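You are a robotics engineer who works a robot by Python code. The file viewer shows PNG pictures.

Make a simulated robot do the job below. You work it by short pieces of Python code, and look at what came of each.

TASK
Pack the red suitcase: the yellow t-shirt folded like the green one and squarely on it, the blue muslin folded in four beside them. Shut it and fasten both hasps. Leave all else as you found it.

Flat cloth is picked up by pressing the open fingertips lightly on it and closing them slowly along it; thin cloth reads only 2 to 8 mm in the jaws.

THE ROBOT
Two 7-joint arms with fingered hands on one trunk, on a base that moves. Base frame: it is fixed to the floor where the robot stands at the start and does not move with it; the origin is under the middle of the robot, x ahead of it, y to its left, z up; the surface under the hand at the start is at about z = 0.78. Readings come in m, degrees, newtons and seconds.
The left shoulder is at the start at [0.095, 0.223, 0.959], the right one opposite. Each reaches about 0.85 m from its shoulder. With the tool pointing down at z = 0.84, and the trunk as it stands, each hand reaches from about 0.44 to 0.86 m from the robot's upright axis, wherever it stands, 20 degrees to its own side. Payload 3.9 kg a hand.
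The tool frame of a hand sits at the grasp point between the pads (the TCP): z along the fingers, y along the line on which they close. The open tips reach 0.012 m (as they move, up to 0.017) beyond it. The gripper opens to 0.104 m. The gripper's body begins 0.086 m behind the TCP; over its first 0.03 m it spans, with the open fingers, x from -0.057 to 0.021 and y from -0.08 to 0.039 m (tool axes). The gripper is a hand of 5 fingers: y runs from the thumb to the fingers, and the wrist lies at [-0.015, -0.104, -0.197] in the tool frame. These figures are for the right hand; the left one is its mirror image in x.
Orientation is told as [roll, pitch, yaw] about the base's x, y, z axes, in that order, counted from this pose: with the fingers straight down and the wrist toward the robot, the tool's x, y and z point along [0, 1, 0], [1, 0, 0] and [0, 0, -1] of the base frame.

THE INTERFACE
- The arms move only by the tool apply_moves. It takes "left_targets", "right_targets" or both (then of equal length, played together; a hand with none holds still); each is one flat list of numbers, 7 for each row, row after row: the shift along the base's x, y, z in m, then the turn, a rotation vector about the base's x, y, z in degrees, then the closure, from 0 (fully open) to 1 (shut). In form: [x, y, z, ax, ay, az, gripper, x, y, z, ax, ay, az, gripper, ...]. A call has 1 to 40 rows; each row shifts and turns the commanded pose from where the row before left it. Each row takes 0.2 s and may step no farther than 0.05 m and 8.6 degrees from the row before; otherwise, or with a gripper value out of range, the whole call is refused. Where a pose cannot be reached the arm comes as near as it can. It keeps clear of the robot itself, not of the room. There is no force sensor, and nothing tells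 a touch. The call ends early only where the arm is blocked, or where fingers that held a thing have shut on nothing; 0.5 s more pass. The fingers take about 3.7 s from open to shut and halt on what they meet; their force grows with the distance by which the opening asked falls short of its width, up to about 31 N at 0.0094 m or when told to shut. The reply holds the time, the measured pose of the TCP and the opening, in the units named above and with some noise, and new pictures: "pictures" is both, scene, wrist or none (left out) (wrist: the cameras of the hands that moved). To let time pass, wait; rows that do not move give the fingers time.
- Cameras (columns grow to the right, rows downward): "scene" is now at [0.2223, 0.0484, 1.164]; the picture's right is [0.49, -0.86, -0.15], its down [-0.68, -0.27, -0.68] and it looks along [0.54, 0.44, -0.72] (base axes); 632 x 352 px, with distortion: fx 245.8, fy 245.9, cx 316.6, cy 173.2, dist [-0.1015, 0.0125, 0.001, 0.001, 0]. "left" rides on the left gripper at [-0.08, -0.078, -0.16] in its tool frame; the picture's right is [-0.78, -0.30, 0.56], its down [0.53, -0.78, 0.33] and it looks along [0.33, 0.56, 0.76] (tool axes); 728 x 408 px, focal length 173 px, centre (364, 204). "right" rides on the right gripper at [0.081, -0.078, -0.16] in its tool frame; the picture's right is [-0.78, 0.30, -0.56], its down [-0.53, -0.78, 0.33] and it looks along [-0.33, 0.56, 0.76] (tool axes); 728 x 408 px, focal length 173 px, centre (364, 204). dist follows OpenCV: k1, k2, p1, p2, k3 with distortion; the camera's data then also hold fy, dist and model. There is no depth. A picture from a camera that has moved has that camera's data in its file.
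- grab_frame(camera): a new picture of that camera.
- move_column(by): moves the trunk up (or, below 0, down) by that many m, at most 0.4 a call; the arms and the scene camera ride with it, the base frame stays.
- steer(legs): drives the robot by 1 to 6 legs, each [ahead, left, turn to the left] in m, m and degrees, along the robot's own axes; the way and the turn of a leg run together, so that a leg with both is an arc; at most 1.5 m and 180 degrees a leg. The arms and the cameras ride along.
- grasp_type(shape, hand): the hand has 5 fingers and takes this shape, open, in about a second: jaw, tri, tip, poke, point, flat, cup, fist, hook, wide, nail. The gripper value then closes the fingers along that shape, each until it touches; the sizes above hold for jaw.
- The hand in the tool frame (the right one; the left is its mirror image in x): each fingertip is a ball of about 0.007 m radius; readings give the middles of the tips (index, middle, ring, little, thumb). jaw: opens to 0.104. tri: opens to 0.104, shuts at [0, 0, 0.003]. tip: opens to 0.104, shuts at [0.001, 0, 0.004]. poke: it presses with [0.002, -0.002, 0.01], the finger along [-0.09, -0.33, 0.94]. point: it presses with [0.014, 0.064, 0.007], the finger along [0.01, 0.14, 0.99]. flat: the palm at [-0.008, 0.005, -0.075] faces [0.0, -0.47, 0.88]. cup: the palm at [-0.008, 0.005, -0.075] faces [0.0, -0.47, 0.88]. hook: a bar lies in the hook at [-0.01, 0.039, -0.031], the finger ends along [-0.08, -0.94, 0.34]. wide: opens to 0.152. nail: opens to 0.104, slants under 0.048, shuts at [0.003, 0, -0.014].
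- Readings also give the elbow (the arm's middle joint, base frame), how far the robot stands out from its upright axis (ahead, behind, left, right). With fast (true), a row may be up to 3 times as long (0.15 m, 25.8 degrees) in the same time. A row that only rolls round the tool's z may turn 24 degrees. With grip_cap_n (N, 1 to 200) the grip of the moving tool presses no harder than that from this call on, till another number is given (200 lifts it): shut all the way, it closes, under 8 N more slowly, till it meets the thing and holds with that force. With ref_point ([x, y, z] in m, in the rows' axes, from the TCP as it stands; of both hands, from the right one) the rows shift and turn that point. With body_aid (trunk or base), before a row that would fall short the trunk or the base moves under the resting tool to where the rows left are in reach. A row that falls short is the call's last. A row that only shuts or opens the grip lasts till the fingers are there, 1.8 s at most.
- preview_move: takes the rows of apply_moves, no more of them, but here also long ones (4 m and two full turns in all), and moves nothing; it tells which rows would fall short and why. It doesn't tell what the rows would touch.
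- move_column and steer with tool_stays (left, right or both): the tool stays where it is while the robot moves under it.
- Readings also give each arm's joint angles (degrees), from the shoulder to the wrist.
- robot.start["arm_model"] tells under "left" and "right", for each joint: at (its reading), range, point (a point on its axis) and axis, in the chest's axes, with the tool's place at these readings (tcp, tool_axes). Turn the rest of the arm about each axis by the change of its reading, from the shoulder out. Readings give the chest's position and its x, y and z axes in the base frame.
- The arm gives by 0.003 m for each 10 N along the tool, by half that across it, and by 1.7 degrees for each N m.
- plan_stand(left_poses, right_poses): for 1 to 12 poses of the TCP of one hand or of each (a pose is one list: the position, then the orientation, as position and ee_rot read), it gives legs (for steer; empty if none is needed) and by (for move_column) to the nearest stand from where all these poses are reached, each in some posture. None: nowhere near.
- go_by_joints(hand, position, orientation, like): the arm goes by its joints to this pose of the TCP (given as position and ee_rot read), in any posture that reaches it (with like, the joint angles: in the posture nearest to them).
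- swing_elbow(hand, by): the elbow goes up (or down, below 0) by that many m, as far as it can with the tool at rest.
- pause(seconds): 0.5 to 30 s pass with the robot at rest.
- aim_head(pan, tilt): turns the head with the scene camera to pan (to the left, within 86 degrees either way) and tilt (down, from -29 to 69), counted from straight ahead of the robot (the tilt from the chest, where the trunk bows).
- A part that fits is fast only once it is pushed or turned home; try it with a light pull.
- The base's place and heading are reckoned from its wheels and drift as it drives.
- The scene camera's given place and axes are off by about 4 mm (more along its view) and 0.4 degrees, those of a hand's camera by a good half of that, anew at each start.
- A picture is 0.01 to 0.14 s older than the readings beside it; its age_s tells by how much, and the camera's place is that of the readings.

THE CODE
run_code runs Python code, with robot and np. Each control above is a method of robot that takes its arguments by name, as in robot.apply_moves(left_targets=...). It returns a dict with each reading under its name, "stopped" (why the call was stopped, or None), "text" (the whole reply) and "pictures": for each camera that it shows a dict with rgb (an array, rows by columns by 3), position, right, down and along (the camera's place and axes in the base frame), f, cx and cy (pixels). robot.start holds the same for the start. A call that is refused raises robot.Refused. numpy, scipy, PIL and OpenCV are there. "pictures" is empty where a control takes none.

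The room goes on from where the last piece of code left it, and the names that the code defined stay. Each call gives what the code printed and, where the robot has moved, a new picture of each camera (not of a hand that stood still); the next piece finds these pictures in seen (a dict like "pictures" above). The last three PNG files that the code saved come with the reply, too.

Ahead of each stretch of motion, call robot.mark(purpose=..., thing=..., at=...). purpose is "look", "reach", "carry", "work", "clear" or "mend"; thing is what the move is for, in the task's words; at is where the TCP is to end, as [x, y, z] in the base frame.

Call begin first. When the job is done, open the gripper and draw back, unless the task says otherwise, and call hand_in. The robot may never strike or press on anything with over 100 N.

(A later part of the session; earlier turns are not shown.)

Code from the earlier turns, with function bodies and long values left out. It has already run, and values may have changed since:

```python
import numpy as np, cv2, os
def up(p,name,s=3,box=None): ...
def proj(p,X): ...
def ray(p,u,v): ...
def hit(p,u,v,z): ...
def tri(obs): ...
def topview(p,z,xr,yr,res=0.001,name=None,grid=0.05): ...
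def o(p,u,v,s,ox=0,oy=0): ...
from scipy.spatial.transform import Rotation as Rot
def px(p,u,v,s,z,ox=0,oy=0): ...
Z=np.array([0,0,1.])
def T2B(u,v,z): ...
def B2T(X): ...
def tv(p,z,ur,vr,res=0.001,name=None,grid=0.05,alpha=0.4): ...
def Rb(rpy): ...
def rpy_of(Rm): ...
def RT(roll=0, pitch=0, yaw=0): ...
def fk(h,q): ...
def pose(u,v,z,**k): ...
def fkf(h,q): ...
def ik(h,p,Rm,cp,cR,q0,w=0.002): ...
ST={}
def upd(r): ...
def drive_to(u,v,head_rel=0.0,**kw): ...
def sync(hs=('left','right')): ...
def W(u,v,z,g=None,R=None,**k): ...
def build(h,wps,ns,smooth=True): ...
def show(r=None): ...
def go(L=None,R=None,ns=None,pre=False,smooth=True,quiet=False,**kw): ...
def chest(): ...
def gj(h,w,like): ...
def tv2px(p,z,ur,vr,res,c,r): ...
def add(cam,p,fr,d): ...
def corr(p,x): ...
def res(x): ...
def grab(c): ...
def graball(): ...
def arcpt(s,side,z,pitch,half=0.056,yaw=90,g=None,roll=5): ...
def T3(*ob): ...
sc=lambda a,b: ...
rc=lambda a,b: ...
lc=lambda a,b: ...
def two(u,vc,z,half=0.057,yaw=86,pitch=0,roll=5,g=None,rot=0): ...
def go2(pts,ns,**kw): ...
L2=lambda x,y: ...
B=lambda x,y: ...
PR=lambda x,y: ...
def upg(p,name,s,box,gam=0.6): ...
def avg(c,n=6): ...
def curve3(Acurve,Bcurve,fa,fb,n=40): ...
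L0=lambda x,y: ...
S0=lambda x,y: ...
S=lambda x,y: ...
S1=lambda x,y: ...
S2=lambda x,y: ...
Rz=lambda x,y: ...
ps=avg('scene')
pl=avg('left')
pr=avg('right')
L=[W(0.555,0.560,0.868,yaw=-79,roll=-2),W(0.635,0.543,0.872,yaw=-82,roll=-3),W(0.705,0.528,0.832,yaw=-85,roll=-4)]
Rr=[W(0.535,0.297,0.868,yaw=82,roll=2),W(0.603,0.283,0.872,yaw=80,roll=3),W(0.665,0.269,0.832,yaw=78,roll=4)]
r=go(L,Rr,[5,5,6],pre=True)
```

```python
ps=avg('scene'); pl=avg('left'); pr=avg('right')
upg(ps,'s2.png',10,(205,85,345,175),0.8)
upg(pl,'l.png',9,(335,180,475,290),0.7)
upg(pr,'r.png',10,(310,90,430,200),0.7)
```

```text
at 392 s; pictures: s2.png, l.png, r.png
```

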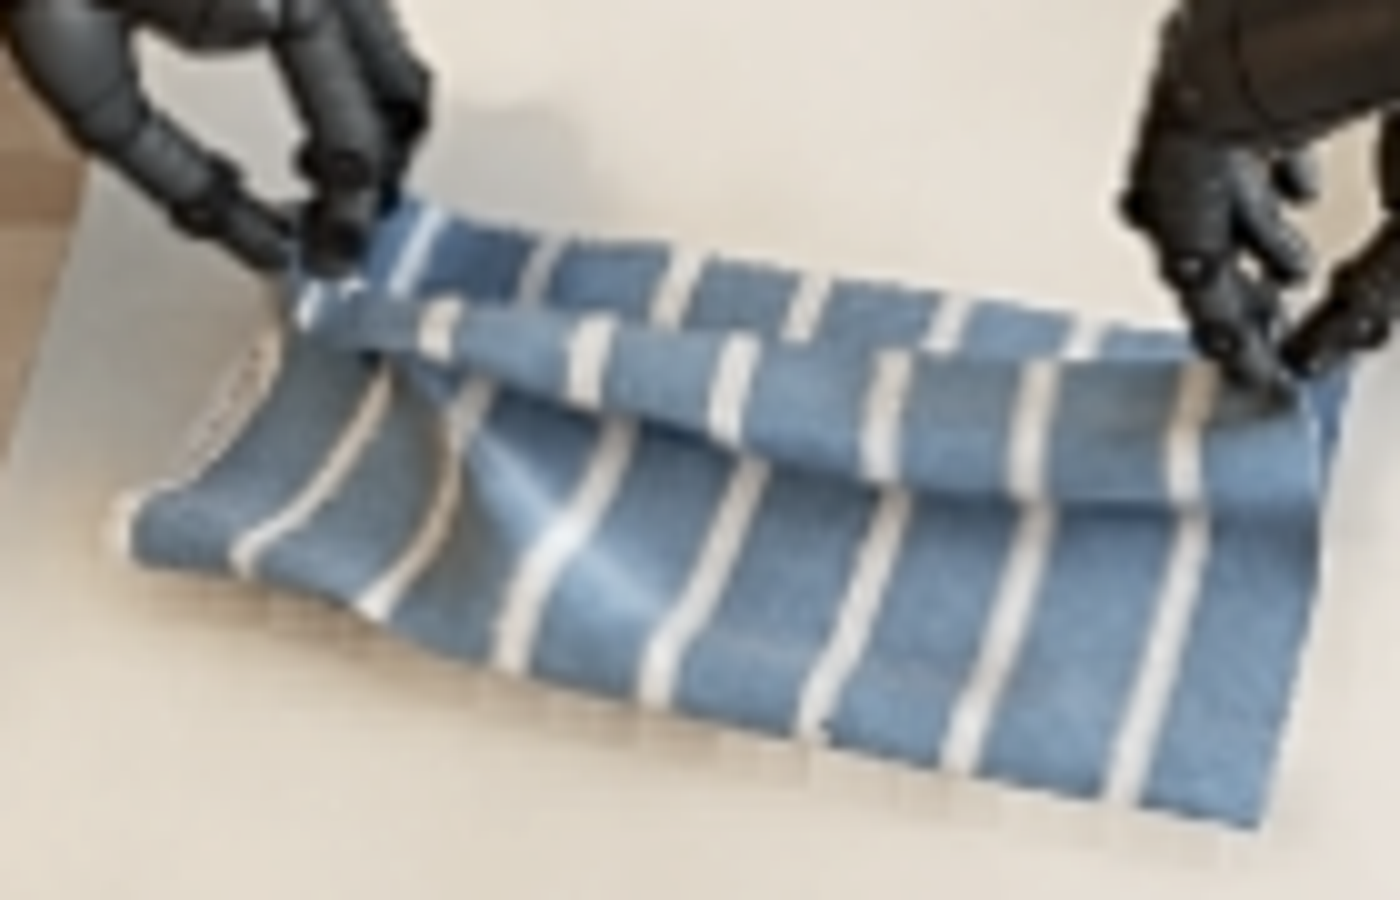

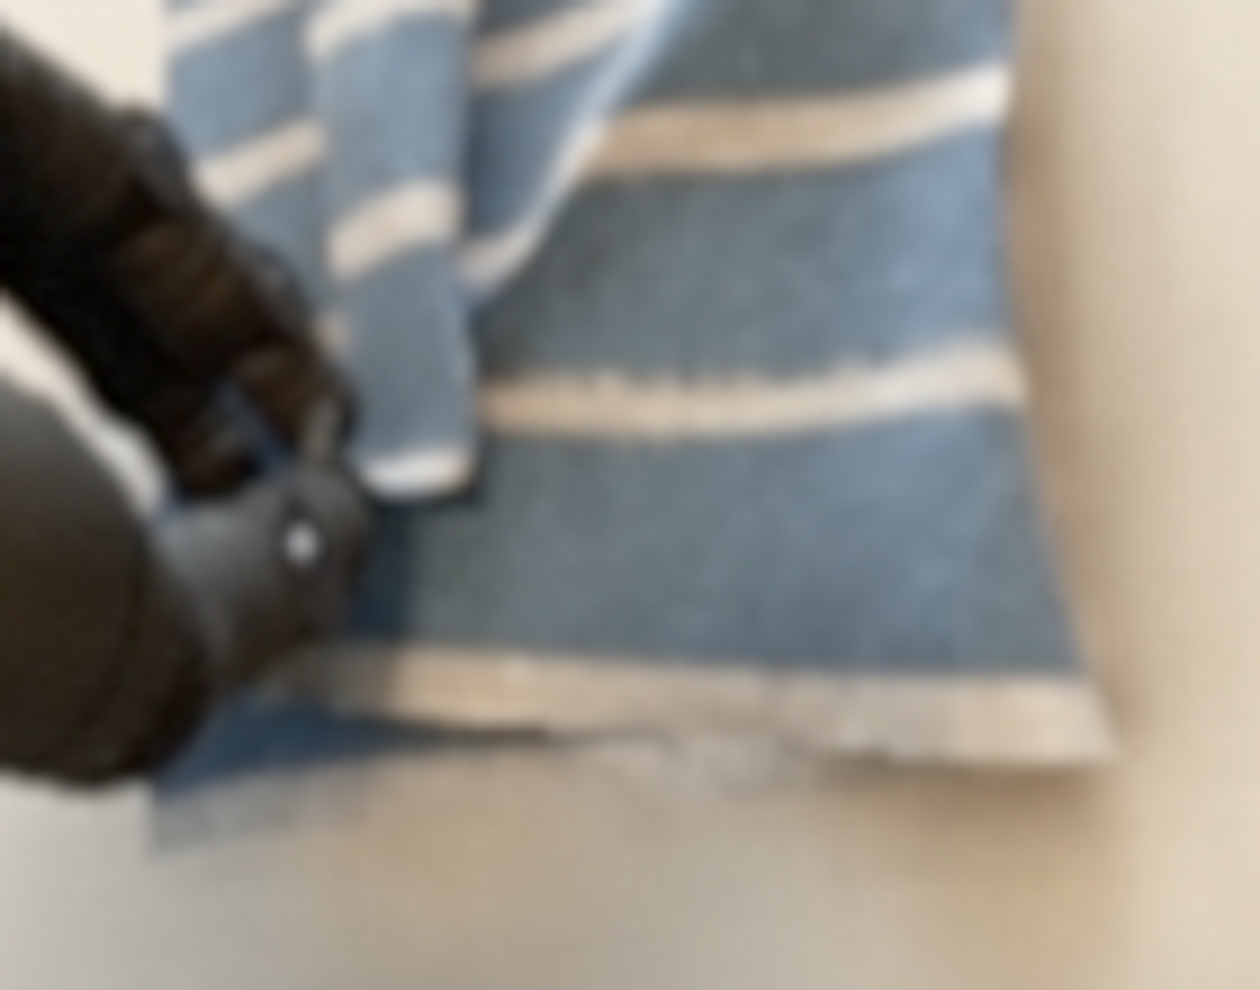

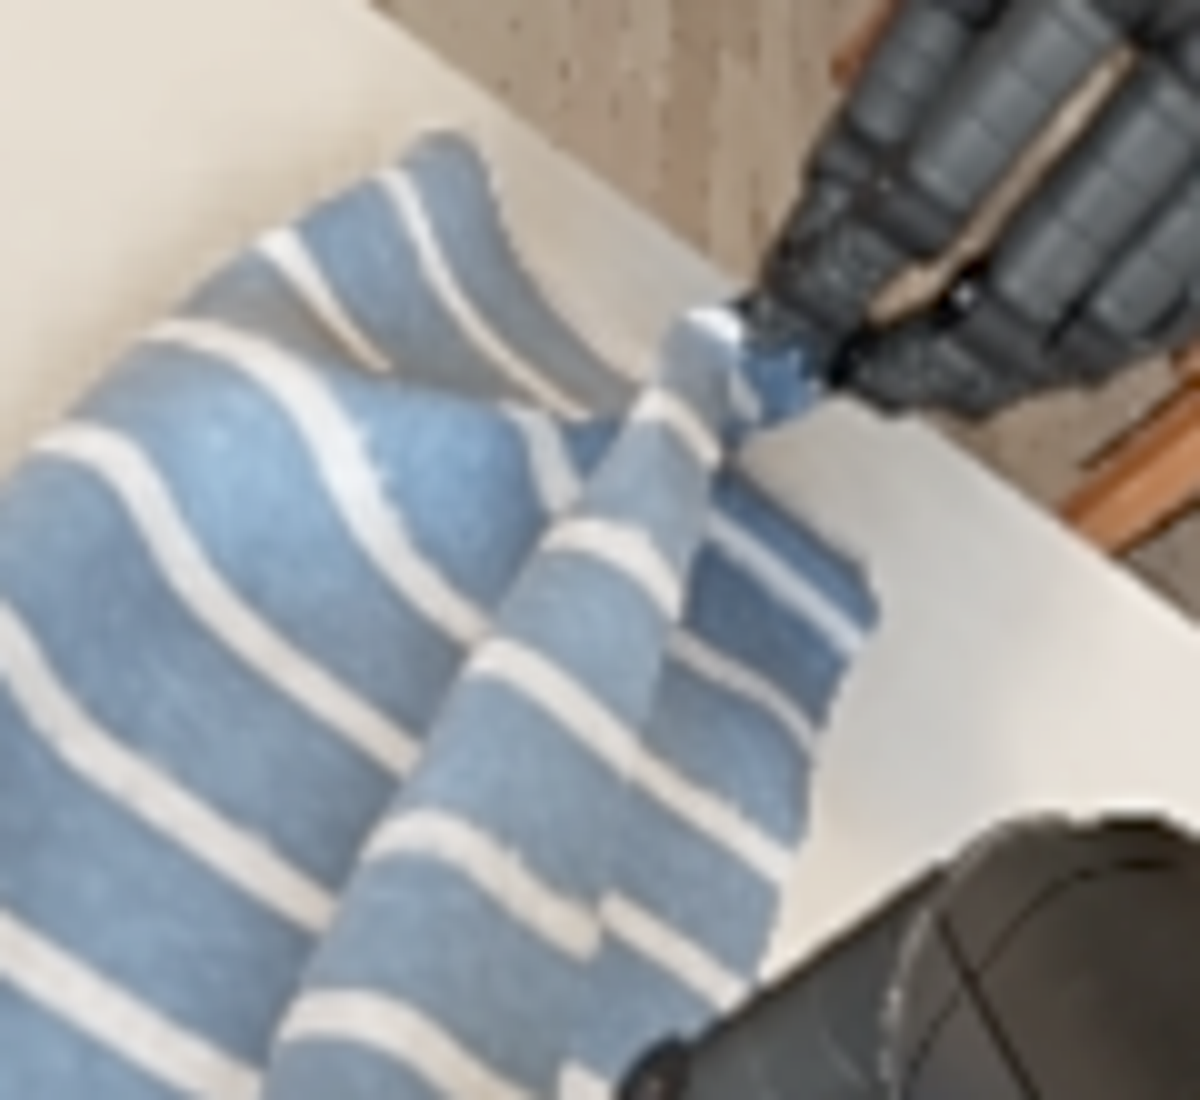

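```python
print(T3(o(ps,135,520,10,205,85),o(pr,440,135,10,310,90),o(pl,1090,700,9,335,180)))
L=[W(0.730,0.524,0.808,yaw=-88,roll=-4,pitch=6)]
Rr=[W(0.693,0.262,0.799,yaw=78,roll=4,pitch=6)]
r=go(L,Rr,[6],pre=True)
if 'every row' in r['text']:
    go(L,Rr,[6],grip_cap_n=5)
    Q=graball()
    tv(Q['scene'],0.783,(0.45,0.90),(0.10,0.66),0.0007,'tv.png',0.05)
    up(Q['left'],'l.png',4,(280,70,500,320))
    up(Q['right'],'r.png',4,(220,70,460,300))
```

```text
(array([0.639, 0.571, 0.791]), [1.2, 0.4, 4.6])
left rows 6 max step 0.006 m 1.1 deg
right rows 6 max step 0.007 m 1.0 deg
every row is in reach
left fingertips at the last pose, as now bent (base frame): [[0.536, 0.707, 0.807], [0.552, 0.714, 0.804], [0.566, 0.723, 0.806], [0.582, 0.727, 0.816], [0.536, 0.724, 0.806]]
right fingertips at the last pose, as now bent (base frame): [[0.575, 0.466, 0.796], [0.591, 0.469, 0.794], [0.609, 0.465, 0.796], [0.625, 0.468, 0.806], [0.581, 0.452, 0.797]]
t 394.8
l pos [0.7302 0.5238 0.8081] err [ 0.2 -0.2  0.1] rot err 0.3 gap 0.0062 g 1.00 elbow [0.46 0.64 1.04] q [87, 22, -86, 25, 127, -86, -88]
   tips [[0.7242, 0.5133, 0.8074], [0.7407, 0.5146, 0.8034], [0.7581, 0.5197, 0.8053], [0.7298, 0.5297, 0.8059]]
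r pos [0.6927 0.2624 0.7984] err [-0.3  0.4 -0.6] rot err 0.2 gap 0.0043 g 1.00 elbow [ 0.45 -0.03  1.  ] q [80, 23, -76, 62, 105, -64, -47]
   tips [[0.689, 0.2716, 0.7952], [0.7049, 0.2691, 0.7935], [0.7202, 0.2604, 0.7954], [0.6912, 0.2563, 0.7961]]
at 395 s; pictures: scene, right, left, tv.png, l.png, r.png
```

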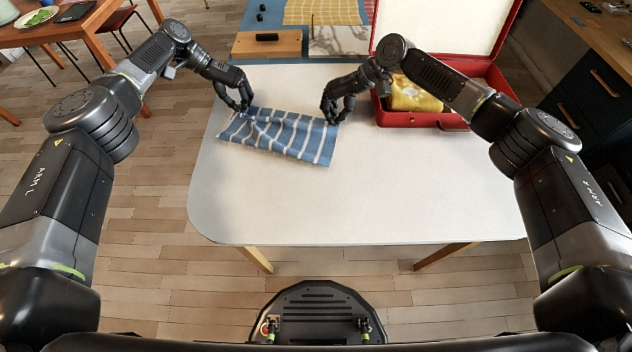

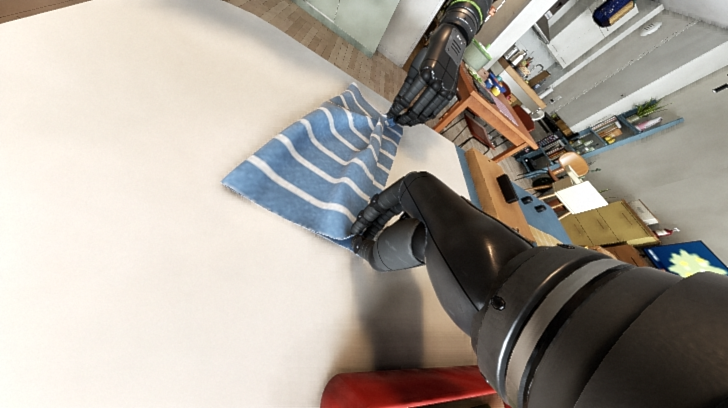

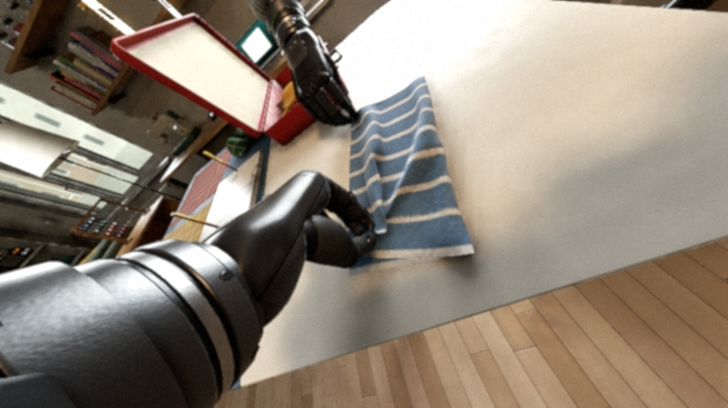

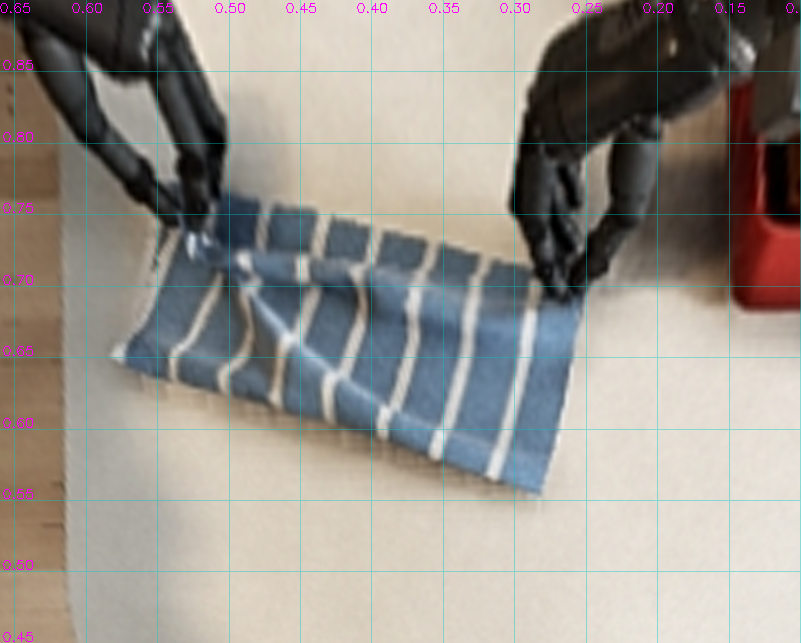

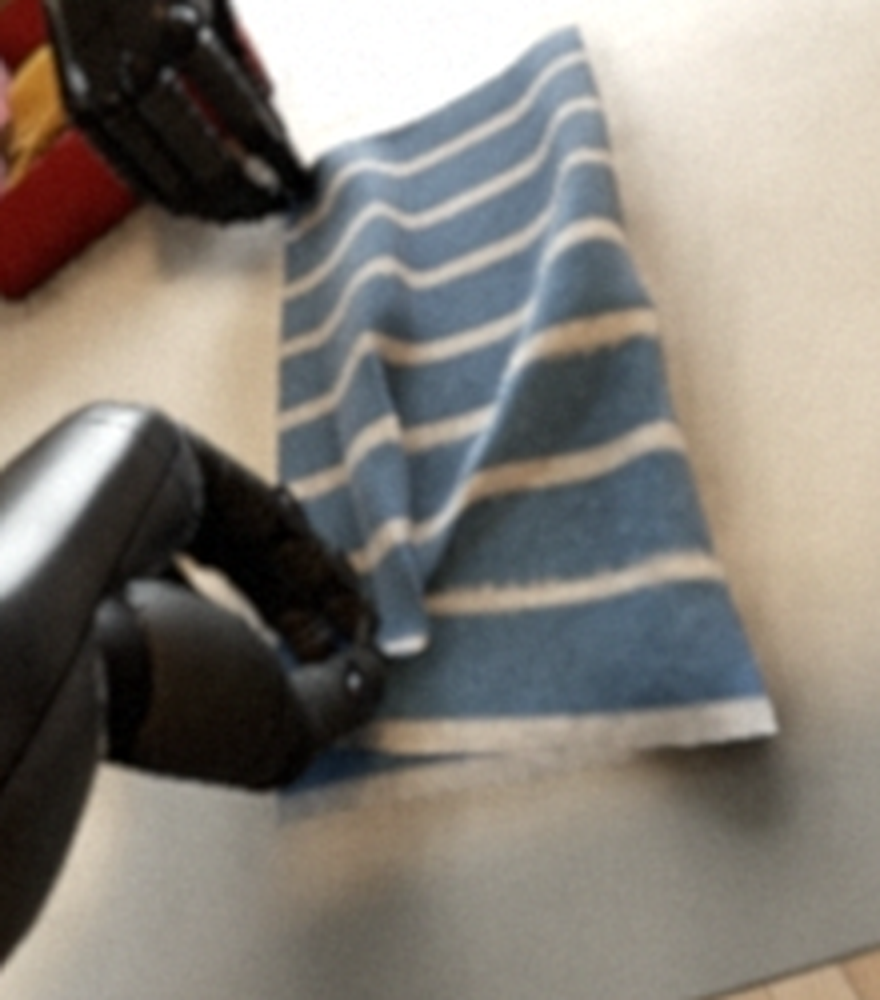

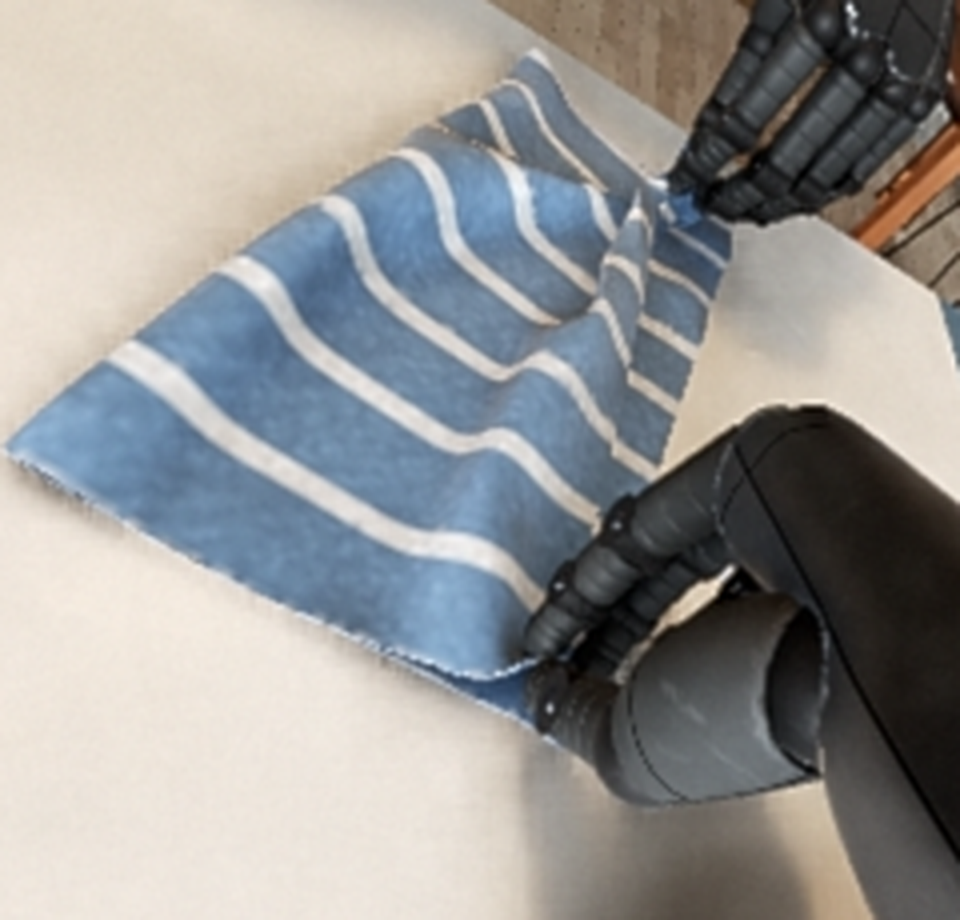

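```python
robot.mark(purpose='clear',thing='blue muslin',at=list(T2B(0.70,0.39,0.87)))
L=[W(0.732,0.524,0.811,0.74),W(0.732,0.526,0.835,0.66),W(0.715,0.535,0.875,0.6,yaw=-86,roll=-4)]
Rr=[W(0.694,0.260,0.802,0.80),W(0.696,0.258,0.83,0.70),W(0.69,0.25,0.875,0.6,yaw=78,roll=4)]
r=go(L,Rr,[5,3,3],pre=True)
if 'every row' in r['text']:
    go(L,Rr,[5,3,3],grip_cap_n=5)
    Q=graball()
    tv(Q['scene'],0.785,(0.45,0.90),(0.10,0.66),0.0007,'tv.png',0.05)
    up(Q['left'],'l.png',4,(280,70,500,320))
    up(Q['right'],'r.png',4,(220,70,460,300))
```

```text
left rows 11 max step 0.018 m 2.1 deg
right rows 11 max step 0.018 m 2.0 deg
every row is in reach
left fingertips at the last pose, as now bent (base frame): [[0.519, 0.713, 0.873], [0.534, 0.72, 0.872], [0.549, 0.73, 0.876], [0.563, 0.735, 0.888], [0.519, 0.73, 0.873]]
right fingertips at the last pose, as now bent (base frame): [[0.575, 0.454, 0.871], [0.592, 0.456, 0.871], [0.61, 0.453, 0.875], [0.625, 0.455, 0.886], [0.582, 0.44, 0.872]]
t 398.7
l pos [0.7139 0.5342 0.8758] err [-1.1 -0.8  0.8] rot err 0.3 gap 0.0417 g 0.60 elbow [0.42 0.72 1.08] q [94, 38, -88, 54, 127, -76, -76]
   tips [[0.7092, 0.5069, 0.8743], [0.7269, 0.5068, 0.8737], [0.7431, 0.5085, 0.8774], [0.7117, 0.5611, 0.8709]]
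r pos [0.6887 0.2507 0.8754] err [-1.3  0.7  0.4] rot err 0.2 gap 0.0426 g 0.60 elbow [ 0.45 -0.06  1.04] q [86, 30, -76, 74, 104, -63, -40]
   tips [[0.6886, 0.2787, 0.8734], [0.7047, 0.2759, 0.8728], [0.722, 0.2732, 0.8771], [0.6832, 0.2231, 0.8713]]
at 399 s; pictures: scene, right, left, tv.png, l.png, r.png
```

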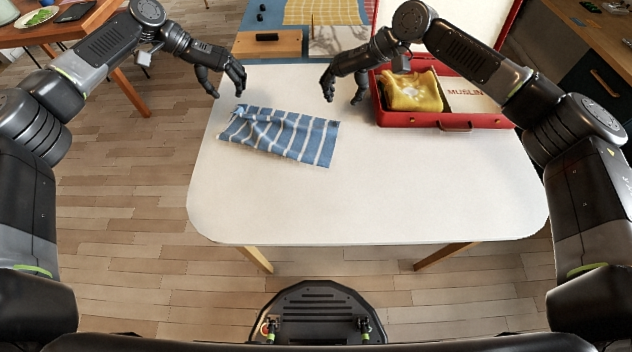

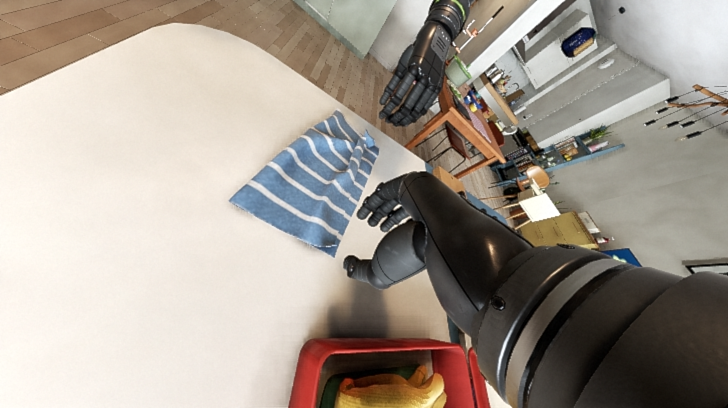

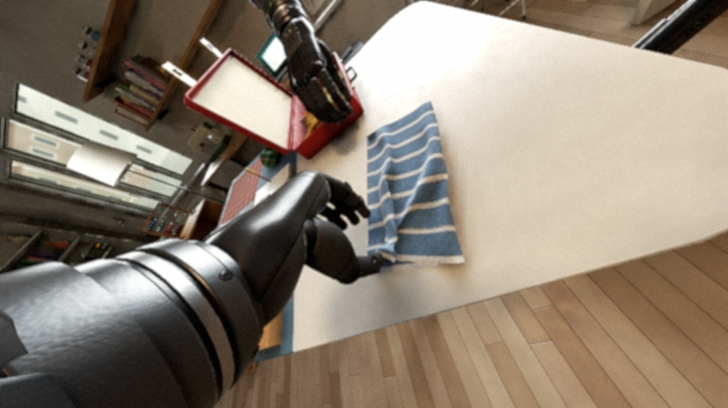

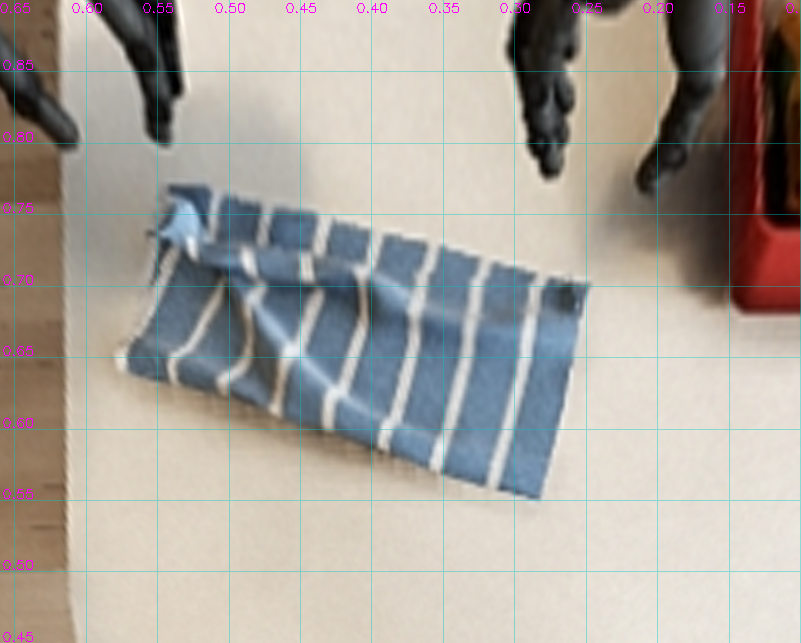

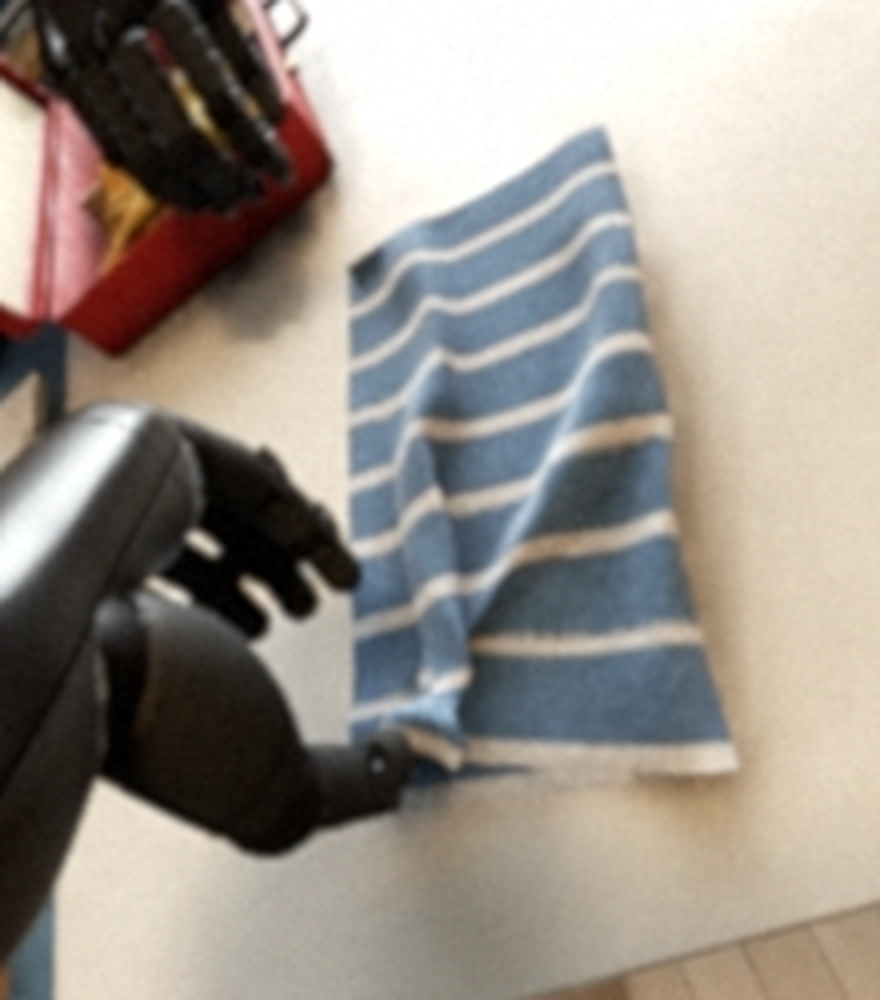

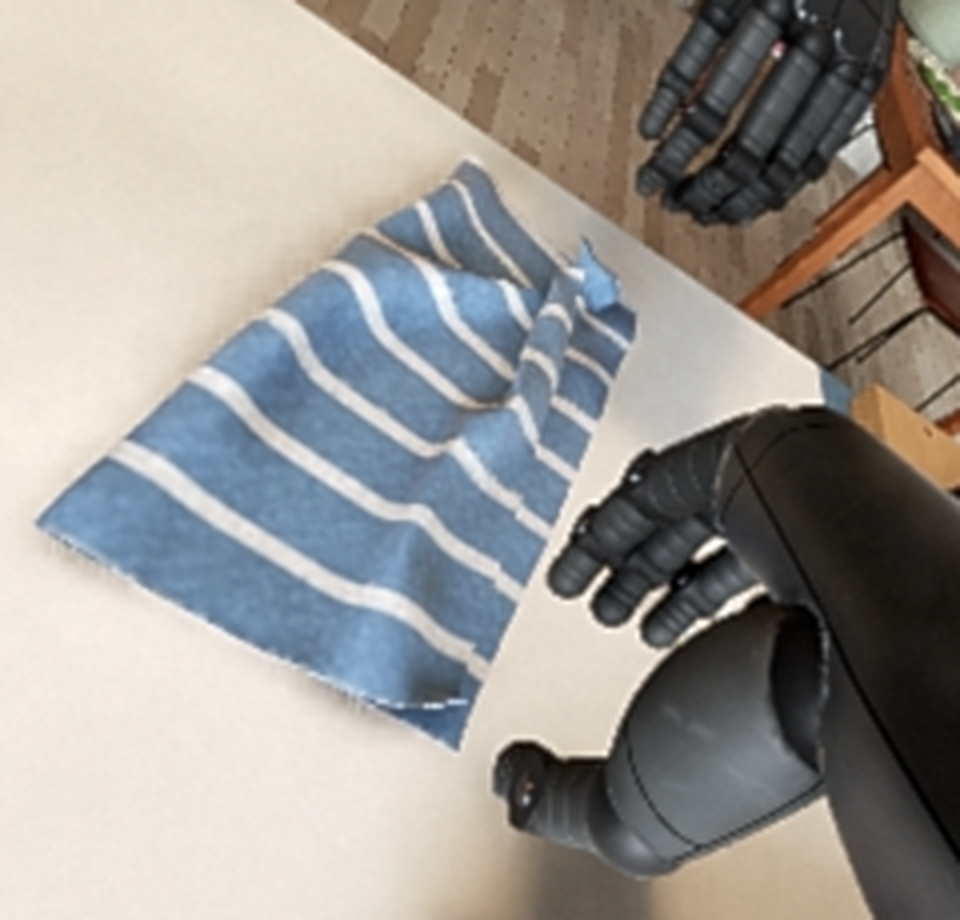

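```python
ps=avg('scene'); pl=avg('left'); pr=avg('right')
upg(ps,'s2.png',14,(210,92,290,162),0.8)
upg(pl,'l.png',12,(355,195,475,280),0.7)
upg(pr,'r.png',14,(320,105,400,180),0.7)
```

```text
at 399 s; pictures: s2.png, l.png, r.png
```

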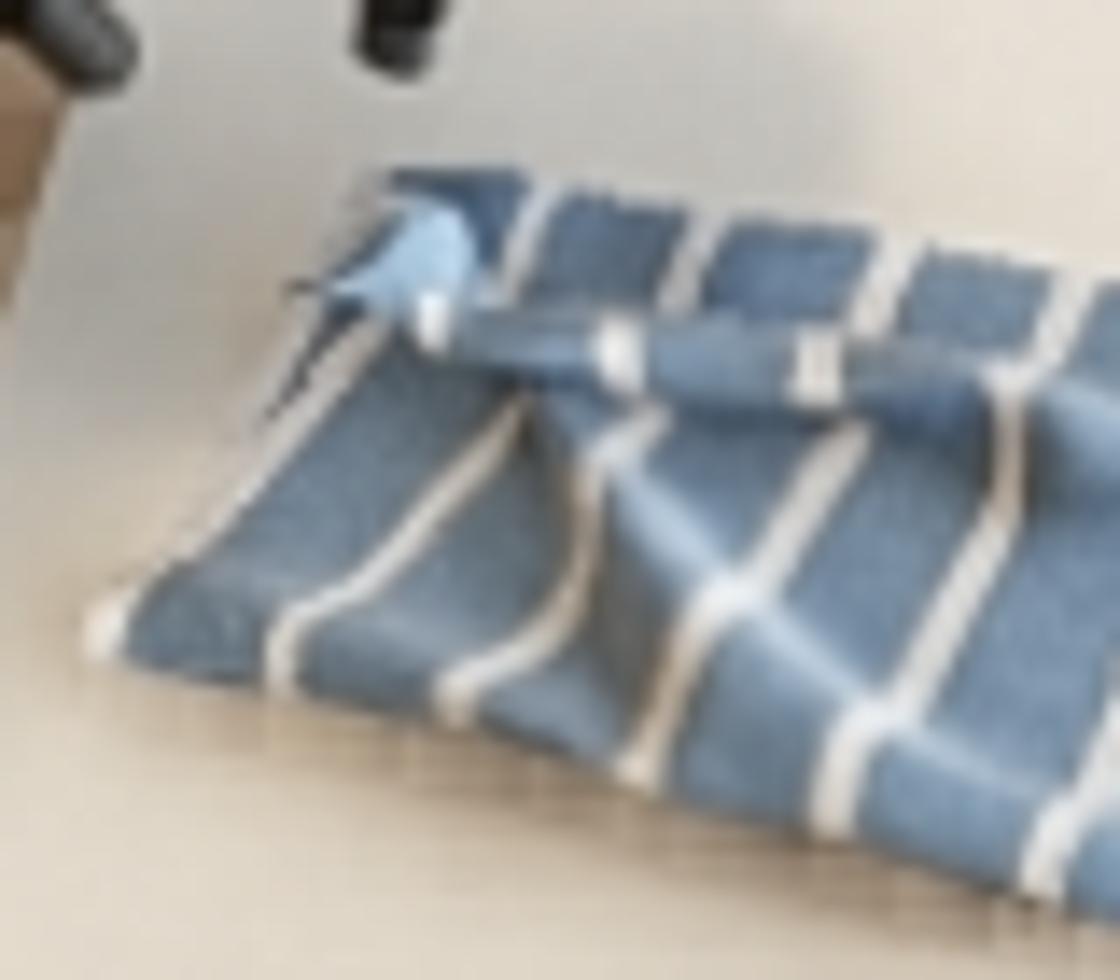

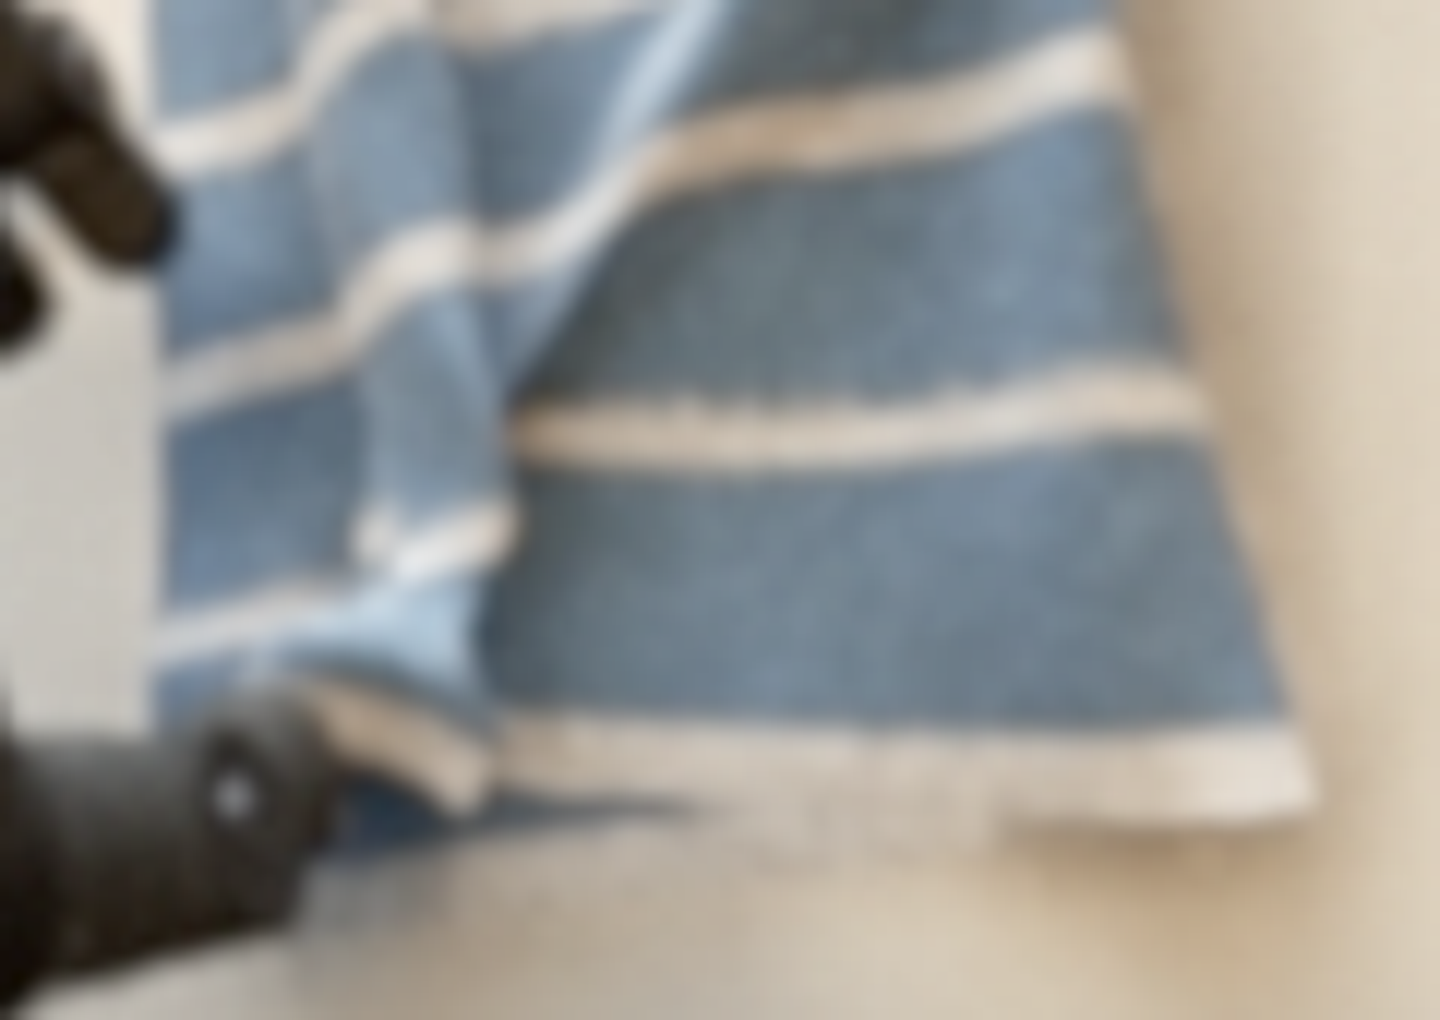

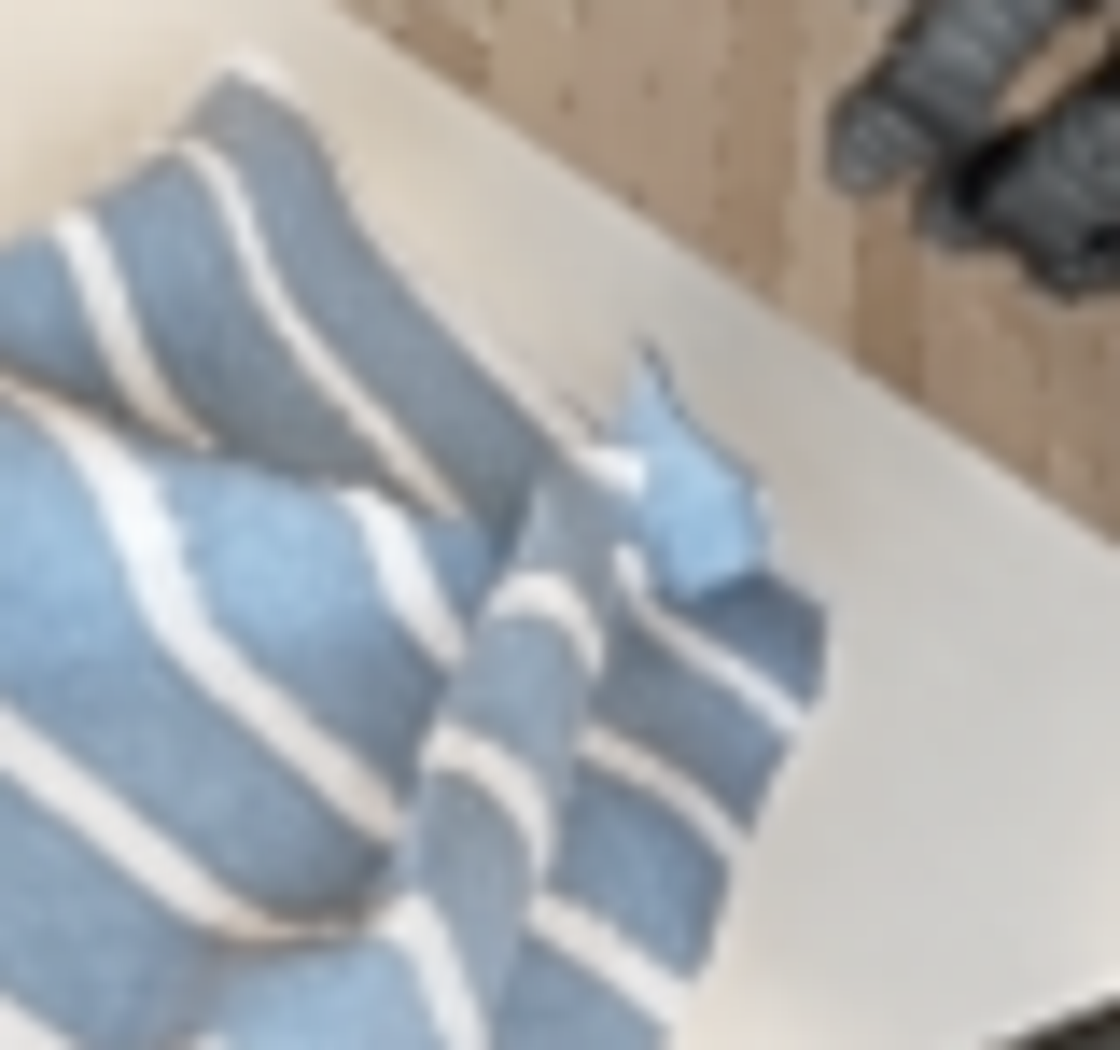

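```python
S=lambda x,y:o(ps,x,y,14,210,92); Lc=lambda x,y:o(pl,x,y,12,355,195); Rc=lambda x,y:o(pr,x,y,14,320,105)
for n,a,b,c in [('tip',(290,288),(500,725),(640,340)),('farbend',(420,200),(270,670),(760,500)),('stripe1',(430,320),(450,540),(610,465)),('stripe2',(620,350),(430,250),(545,590)),('foldL',(95,640),(1310,800),(235,60))]:
    print(n,T3(S(*a),Lc(*b),Rc(*c)),T3(S(*a),Rc(*c)),T3(Lc(*b),Rc(*c)))
print('K', B2T(hit(ps,210+370/14,92+165/14,0.783)), 'whitecorner', B2T(hit(pl,355+460/12,195+810/12,0.80)))
print('far stripe1',T3(S(545,185),Rc(800,725),Lc(150,650)))
print('tabbase',T3(S(480,280),Rc(690,600)))
```

```text
tip (array([0.716, 0.546, 0.805]), [0.3, 0.4, 0.3]) (array([0.717, 0.548, 0.804]), [0.1, 0.0]) (array([0.716, 0.546, 0.805]), [0.2, 0.2])
farbend (array([0.744, 0.528, 0.803]), [0.4, 0.2, 0.5]) (array([0.743, 0.527, 0.804]), [0.4, 0.5]) (array([0.744, 0.528, 0.804]), [0.3, 0.2])
stripe1 (array([0.717, 0.521, 0.798]), [0.6, 0.6, 0.5]) (array([0.717, 0.522, 0.796]), [0.5, 0.6]) (array([0.717, 0.52 , 0.799]), [0.1, 0.1])
stripe2 (array([0.707, 0.482, 0.798]), [0.6, 0.2, 0.9]) (array([0.708, 0.482, 0.798]), [0.6, 0.8]) (array([0.708, 0.483, 0.799]), [0.6, 0.5])
foldL (array([0.644, 0.577, 0.786]), [0.4, 0.7, 0.2]) (array([0.643, 0.576, 0.787]), [0.0, 0.1]) (array([0.644, 0.578, 0.786]), [0.0, 0.0])
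K [0.77198204 0.54632165 0.783     ] whitecorner [0.72526938 0.55259431 0.8       ]
far stripe1 (array([0.771, 0.51 , 0.782]), [0.5, 0.2, 0.8])
tabbase (array([0.743, 0.52 , 0.783]), [0.7, 0.9])
at 399 s; pictures: none, as the robot has not moved
```

```python
Rq=lambda x,y,z:B2T(hit(pr,220+x/4,70+y/4,z)).round(3)
for p in [(470,655),(497,570),(517,500),(537,450),(552,405),(568,350)]: print('top edge',Rq(*p,0.785))
tv(pr,0.785,(0.52,0.80),(0.22,0.60),0.0004,'tvr.png',0.02)
tv(pl,0.785,(0.52,0.80),(0.22,0.60),0.0004,'tvl.png',0.02)
tv(ps,0.785,(0.52,0.80),(0.22,0.60),0.0004,'tvs.png',0.02)
print(robot.start['arm_model']['left'])
```

```text
top edge [0.703 0.284 0.785]
top edge [0.708 0.325 0.785]
top edge [0.712 0.364 0.785]
top edge [0.719 0.398 0.785]
top edge [0.724 0.431 0.785]
top edge [0.729 0.475 0.785]
{'at': [45.66, 102.66, 22.8, 124.89, 108.19, -93.84, 38.87], 'range': [[-66.0, 170.0], [-23.0, 147.0], [-147.0, 147.0], [2.0, 144.0], [-164.0, 164.0], [-115.0, 115.0], [-172.0, 172.0]], 'point': [[0.0383, 0.1521, 0.0005], [0.0383, 0.2216, 0.0006], [0.0228, 0.3175, 0.0158], [-0.0058, 0.5395, 0.0696], [0.0341, 0.4937, 0.1475], [0.1154, 0.3644, 0.2852], [0.1602, 0.3644, 0.2533]], 'axis': [[0.0004, -1.0, -0.0014], [0.6978, -0.0007, 0.7163], [0.1574, -0.9754, -0.1543], [0.9146, 0.2029, -0.3498], [-0.3955, 0.6285, -0.6697], [-0.3653, -0.7767, -0.5131], [-0.8143, -0.0005, 0.5805]], 'slides': [False, False, False, False, False, False, False], 'tcp': [0.2744, 0.3496, 0.1285], 'tool_axes': [[0.0014, 1.0, 0.0027], [0.9536, -0.0021, 0.301], [0.301, 0.0022, -0.9536]]}
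at 399 s; pictures: tvr.png, tvl.png, tvs.png
```

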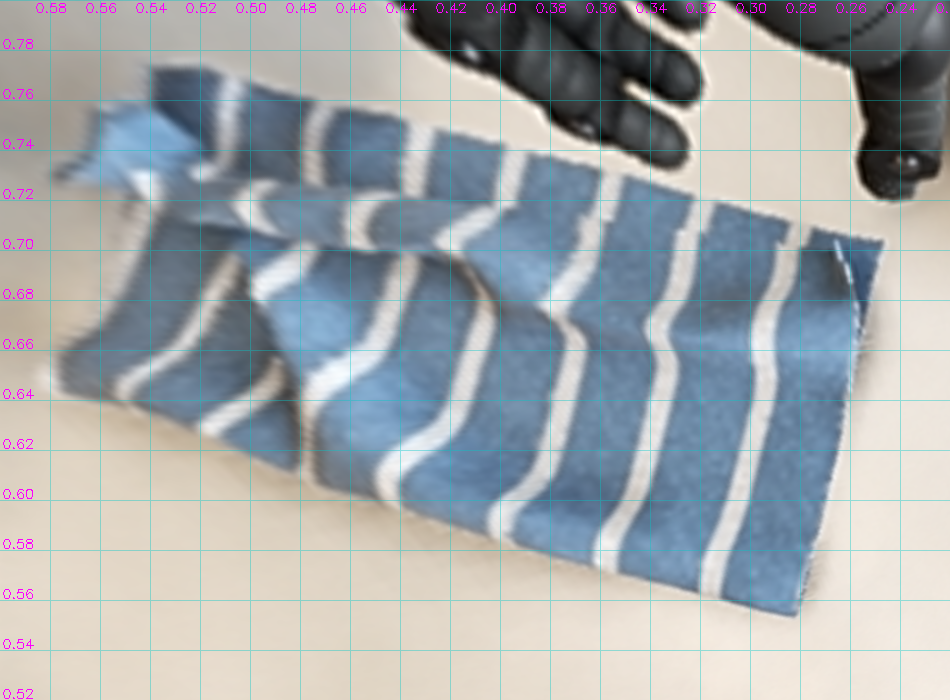

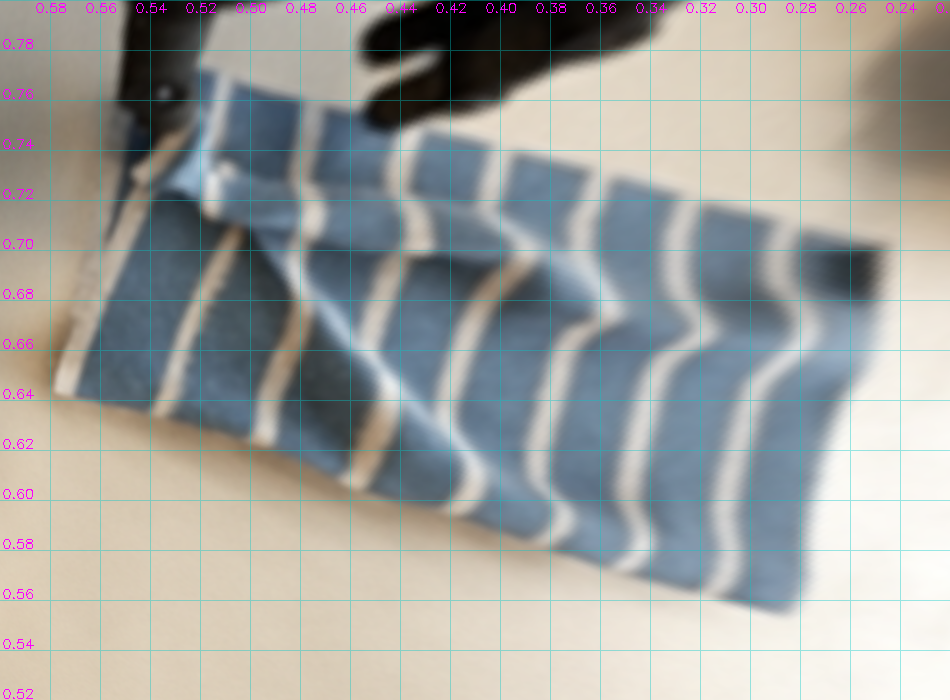

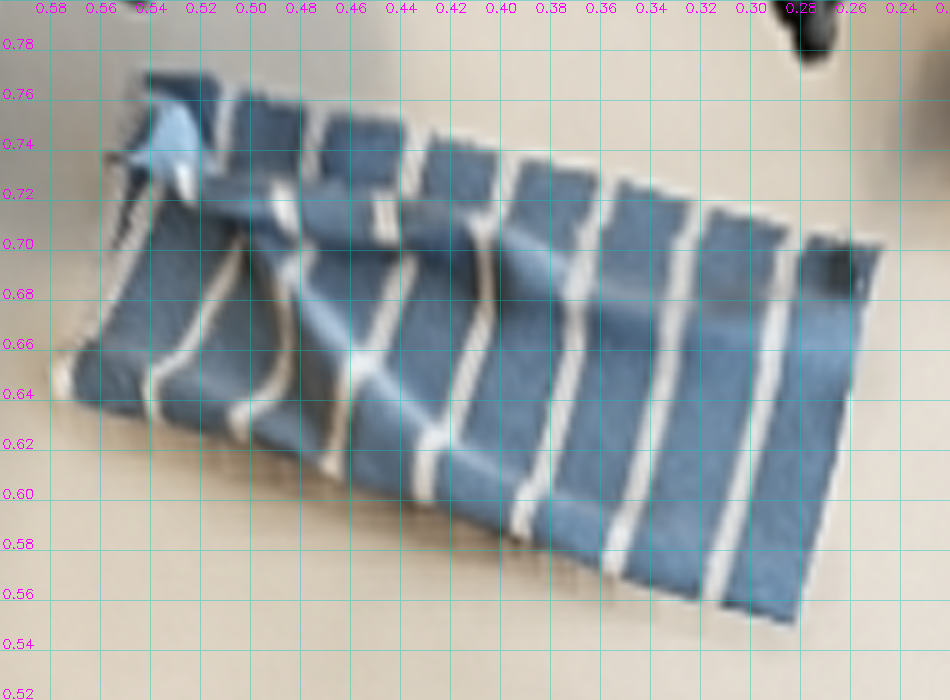

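```python
def RR(side,rot,pitch=0,roll=0):
    return Rot.from_rotvec(Z*np.radians(rot)).as_matrix()@RT(yaw=-90*side,roll=roll,pitch=pitch)
def pair(uc,vc,z,g=None,rot=0,half=0.046,pl=-8,pr=5,rl=-1,rr=2,dz=(0,0)):
    a=np.radians(rot); d=np.array([np.cos(a),np.sin(a)])*half
    return [W(uc-d[0],vc-d[1],z+dz[0],g,R=RR(1,rot,pl,rl)),W(uc+d[0],vc+d[1],z+dz[1],g,R=RR(-1,rot,pr,rr))]
a=pair(0.662,0.4195,0.815,0.52,rot=-13)
L=[W(0.635,0.49,0.86,0.55,R=RR(1,-6,-6,-2)),a[0]]
Rr=[W(0.708,0.35,0.86,0.55,R=RR(-1,-13,4,3)),a[1]]
r=go(L,Rr,[5,6],pre=True)
```

```text
left rows 11 max step 0.023 m 2.3 deg
right rows 11 max step 0.025 m 0.7 deg
every row is in reach
left fingertips at the last pose, as now bent (base frame): [[0.456, 0.568, 0.811], [0.473, 0.568, 0.814], [0.489, 0.569, 0.82], [0.502, 0.569, 0.834], [0.457, 0.623, 0.812]]
right fingertips at the last pose, as now bent (base frame): [[0.542, 0.63, 0.812], [0.559, 0.632, 0.811], [0.576, 0.634, 0.813], [0.591, 0.636, 0.824], [0.553, 0.574, 0.811]]
at 399 s; pictures: scene
```

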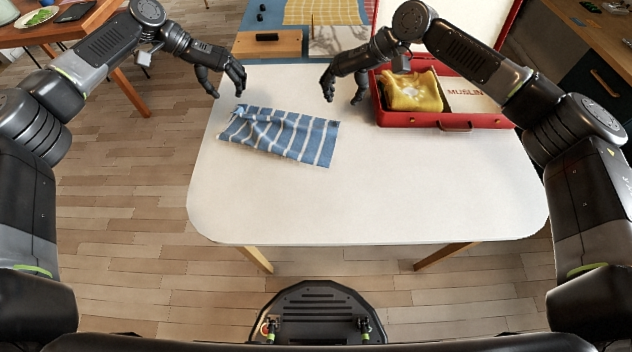

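```python
robot.mark(purpose='reach',thing='blue muslin: middle of the half-folded strip',at=list(T2B(0.662,0.42,0.792)))
go(L,Rr,[5,6])
Q=graball()
up(Q['scene'],'s2.png',6,(190,60,370,190))
up(Q['left'],'l.png',4,(280,100,500,350))
up(Q['right'],'r.png',4,(220,100,460,350))
```

```text
t 402.2
l pos [0.6171 0.4294 0.8154] err [-0.1 -0.4  0.4] rot err 0.1 gap 0.0491 g 0.52 elbow [0.4  0.74 1.05] q [88, 42, -90, 88, 115, -59, -70]
   tips [[0.604, 0.399, 0.8117], [0.621, 0.3967, 0.8136], [0.6372, 0.3918, 0.8201], [0.6254, 0.4612, 0.8123]]
r pos [0.7075 0.409  0.8146] err [ 0.7 -0.2 -0.4] rot err 0.2 gap 0.0489 g 0.52 elbow [0.48 0.1  1.02] q [84, 1, -78, 44, 101, -60, -41]
   tips [[0.7077, 0.4417, 0.8125], [0.7255, 0.4382, 0.8116], [0.7421, 0.4347, 0.814], [0.7001, 0.3781, 0.81]]
at 402 s; pictures: scene, right, left, s2.png, l.png, r.png
```

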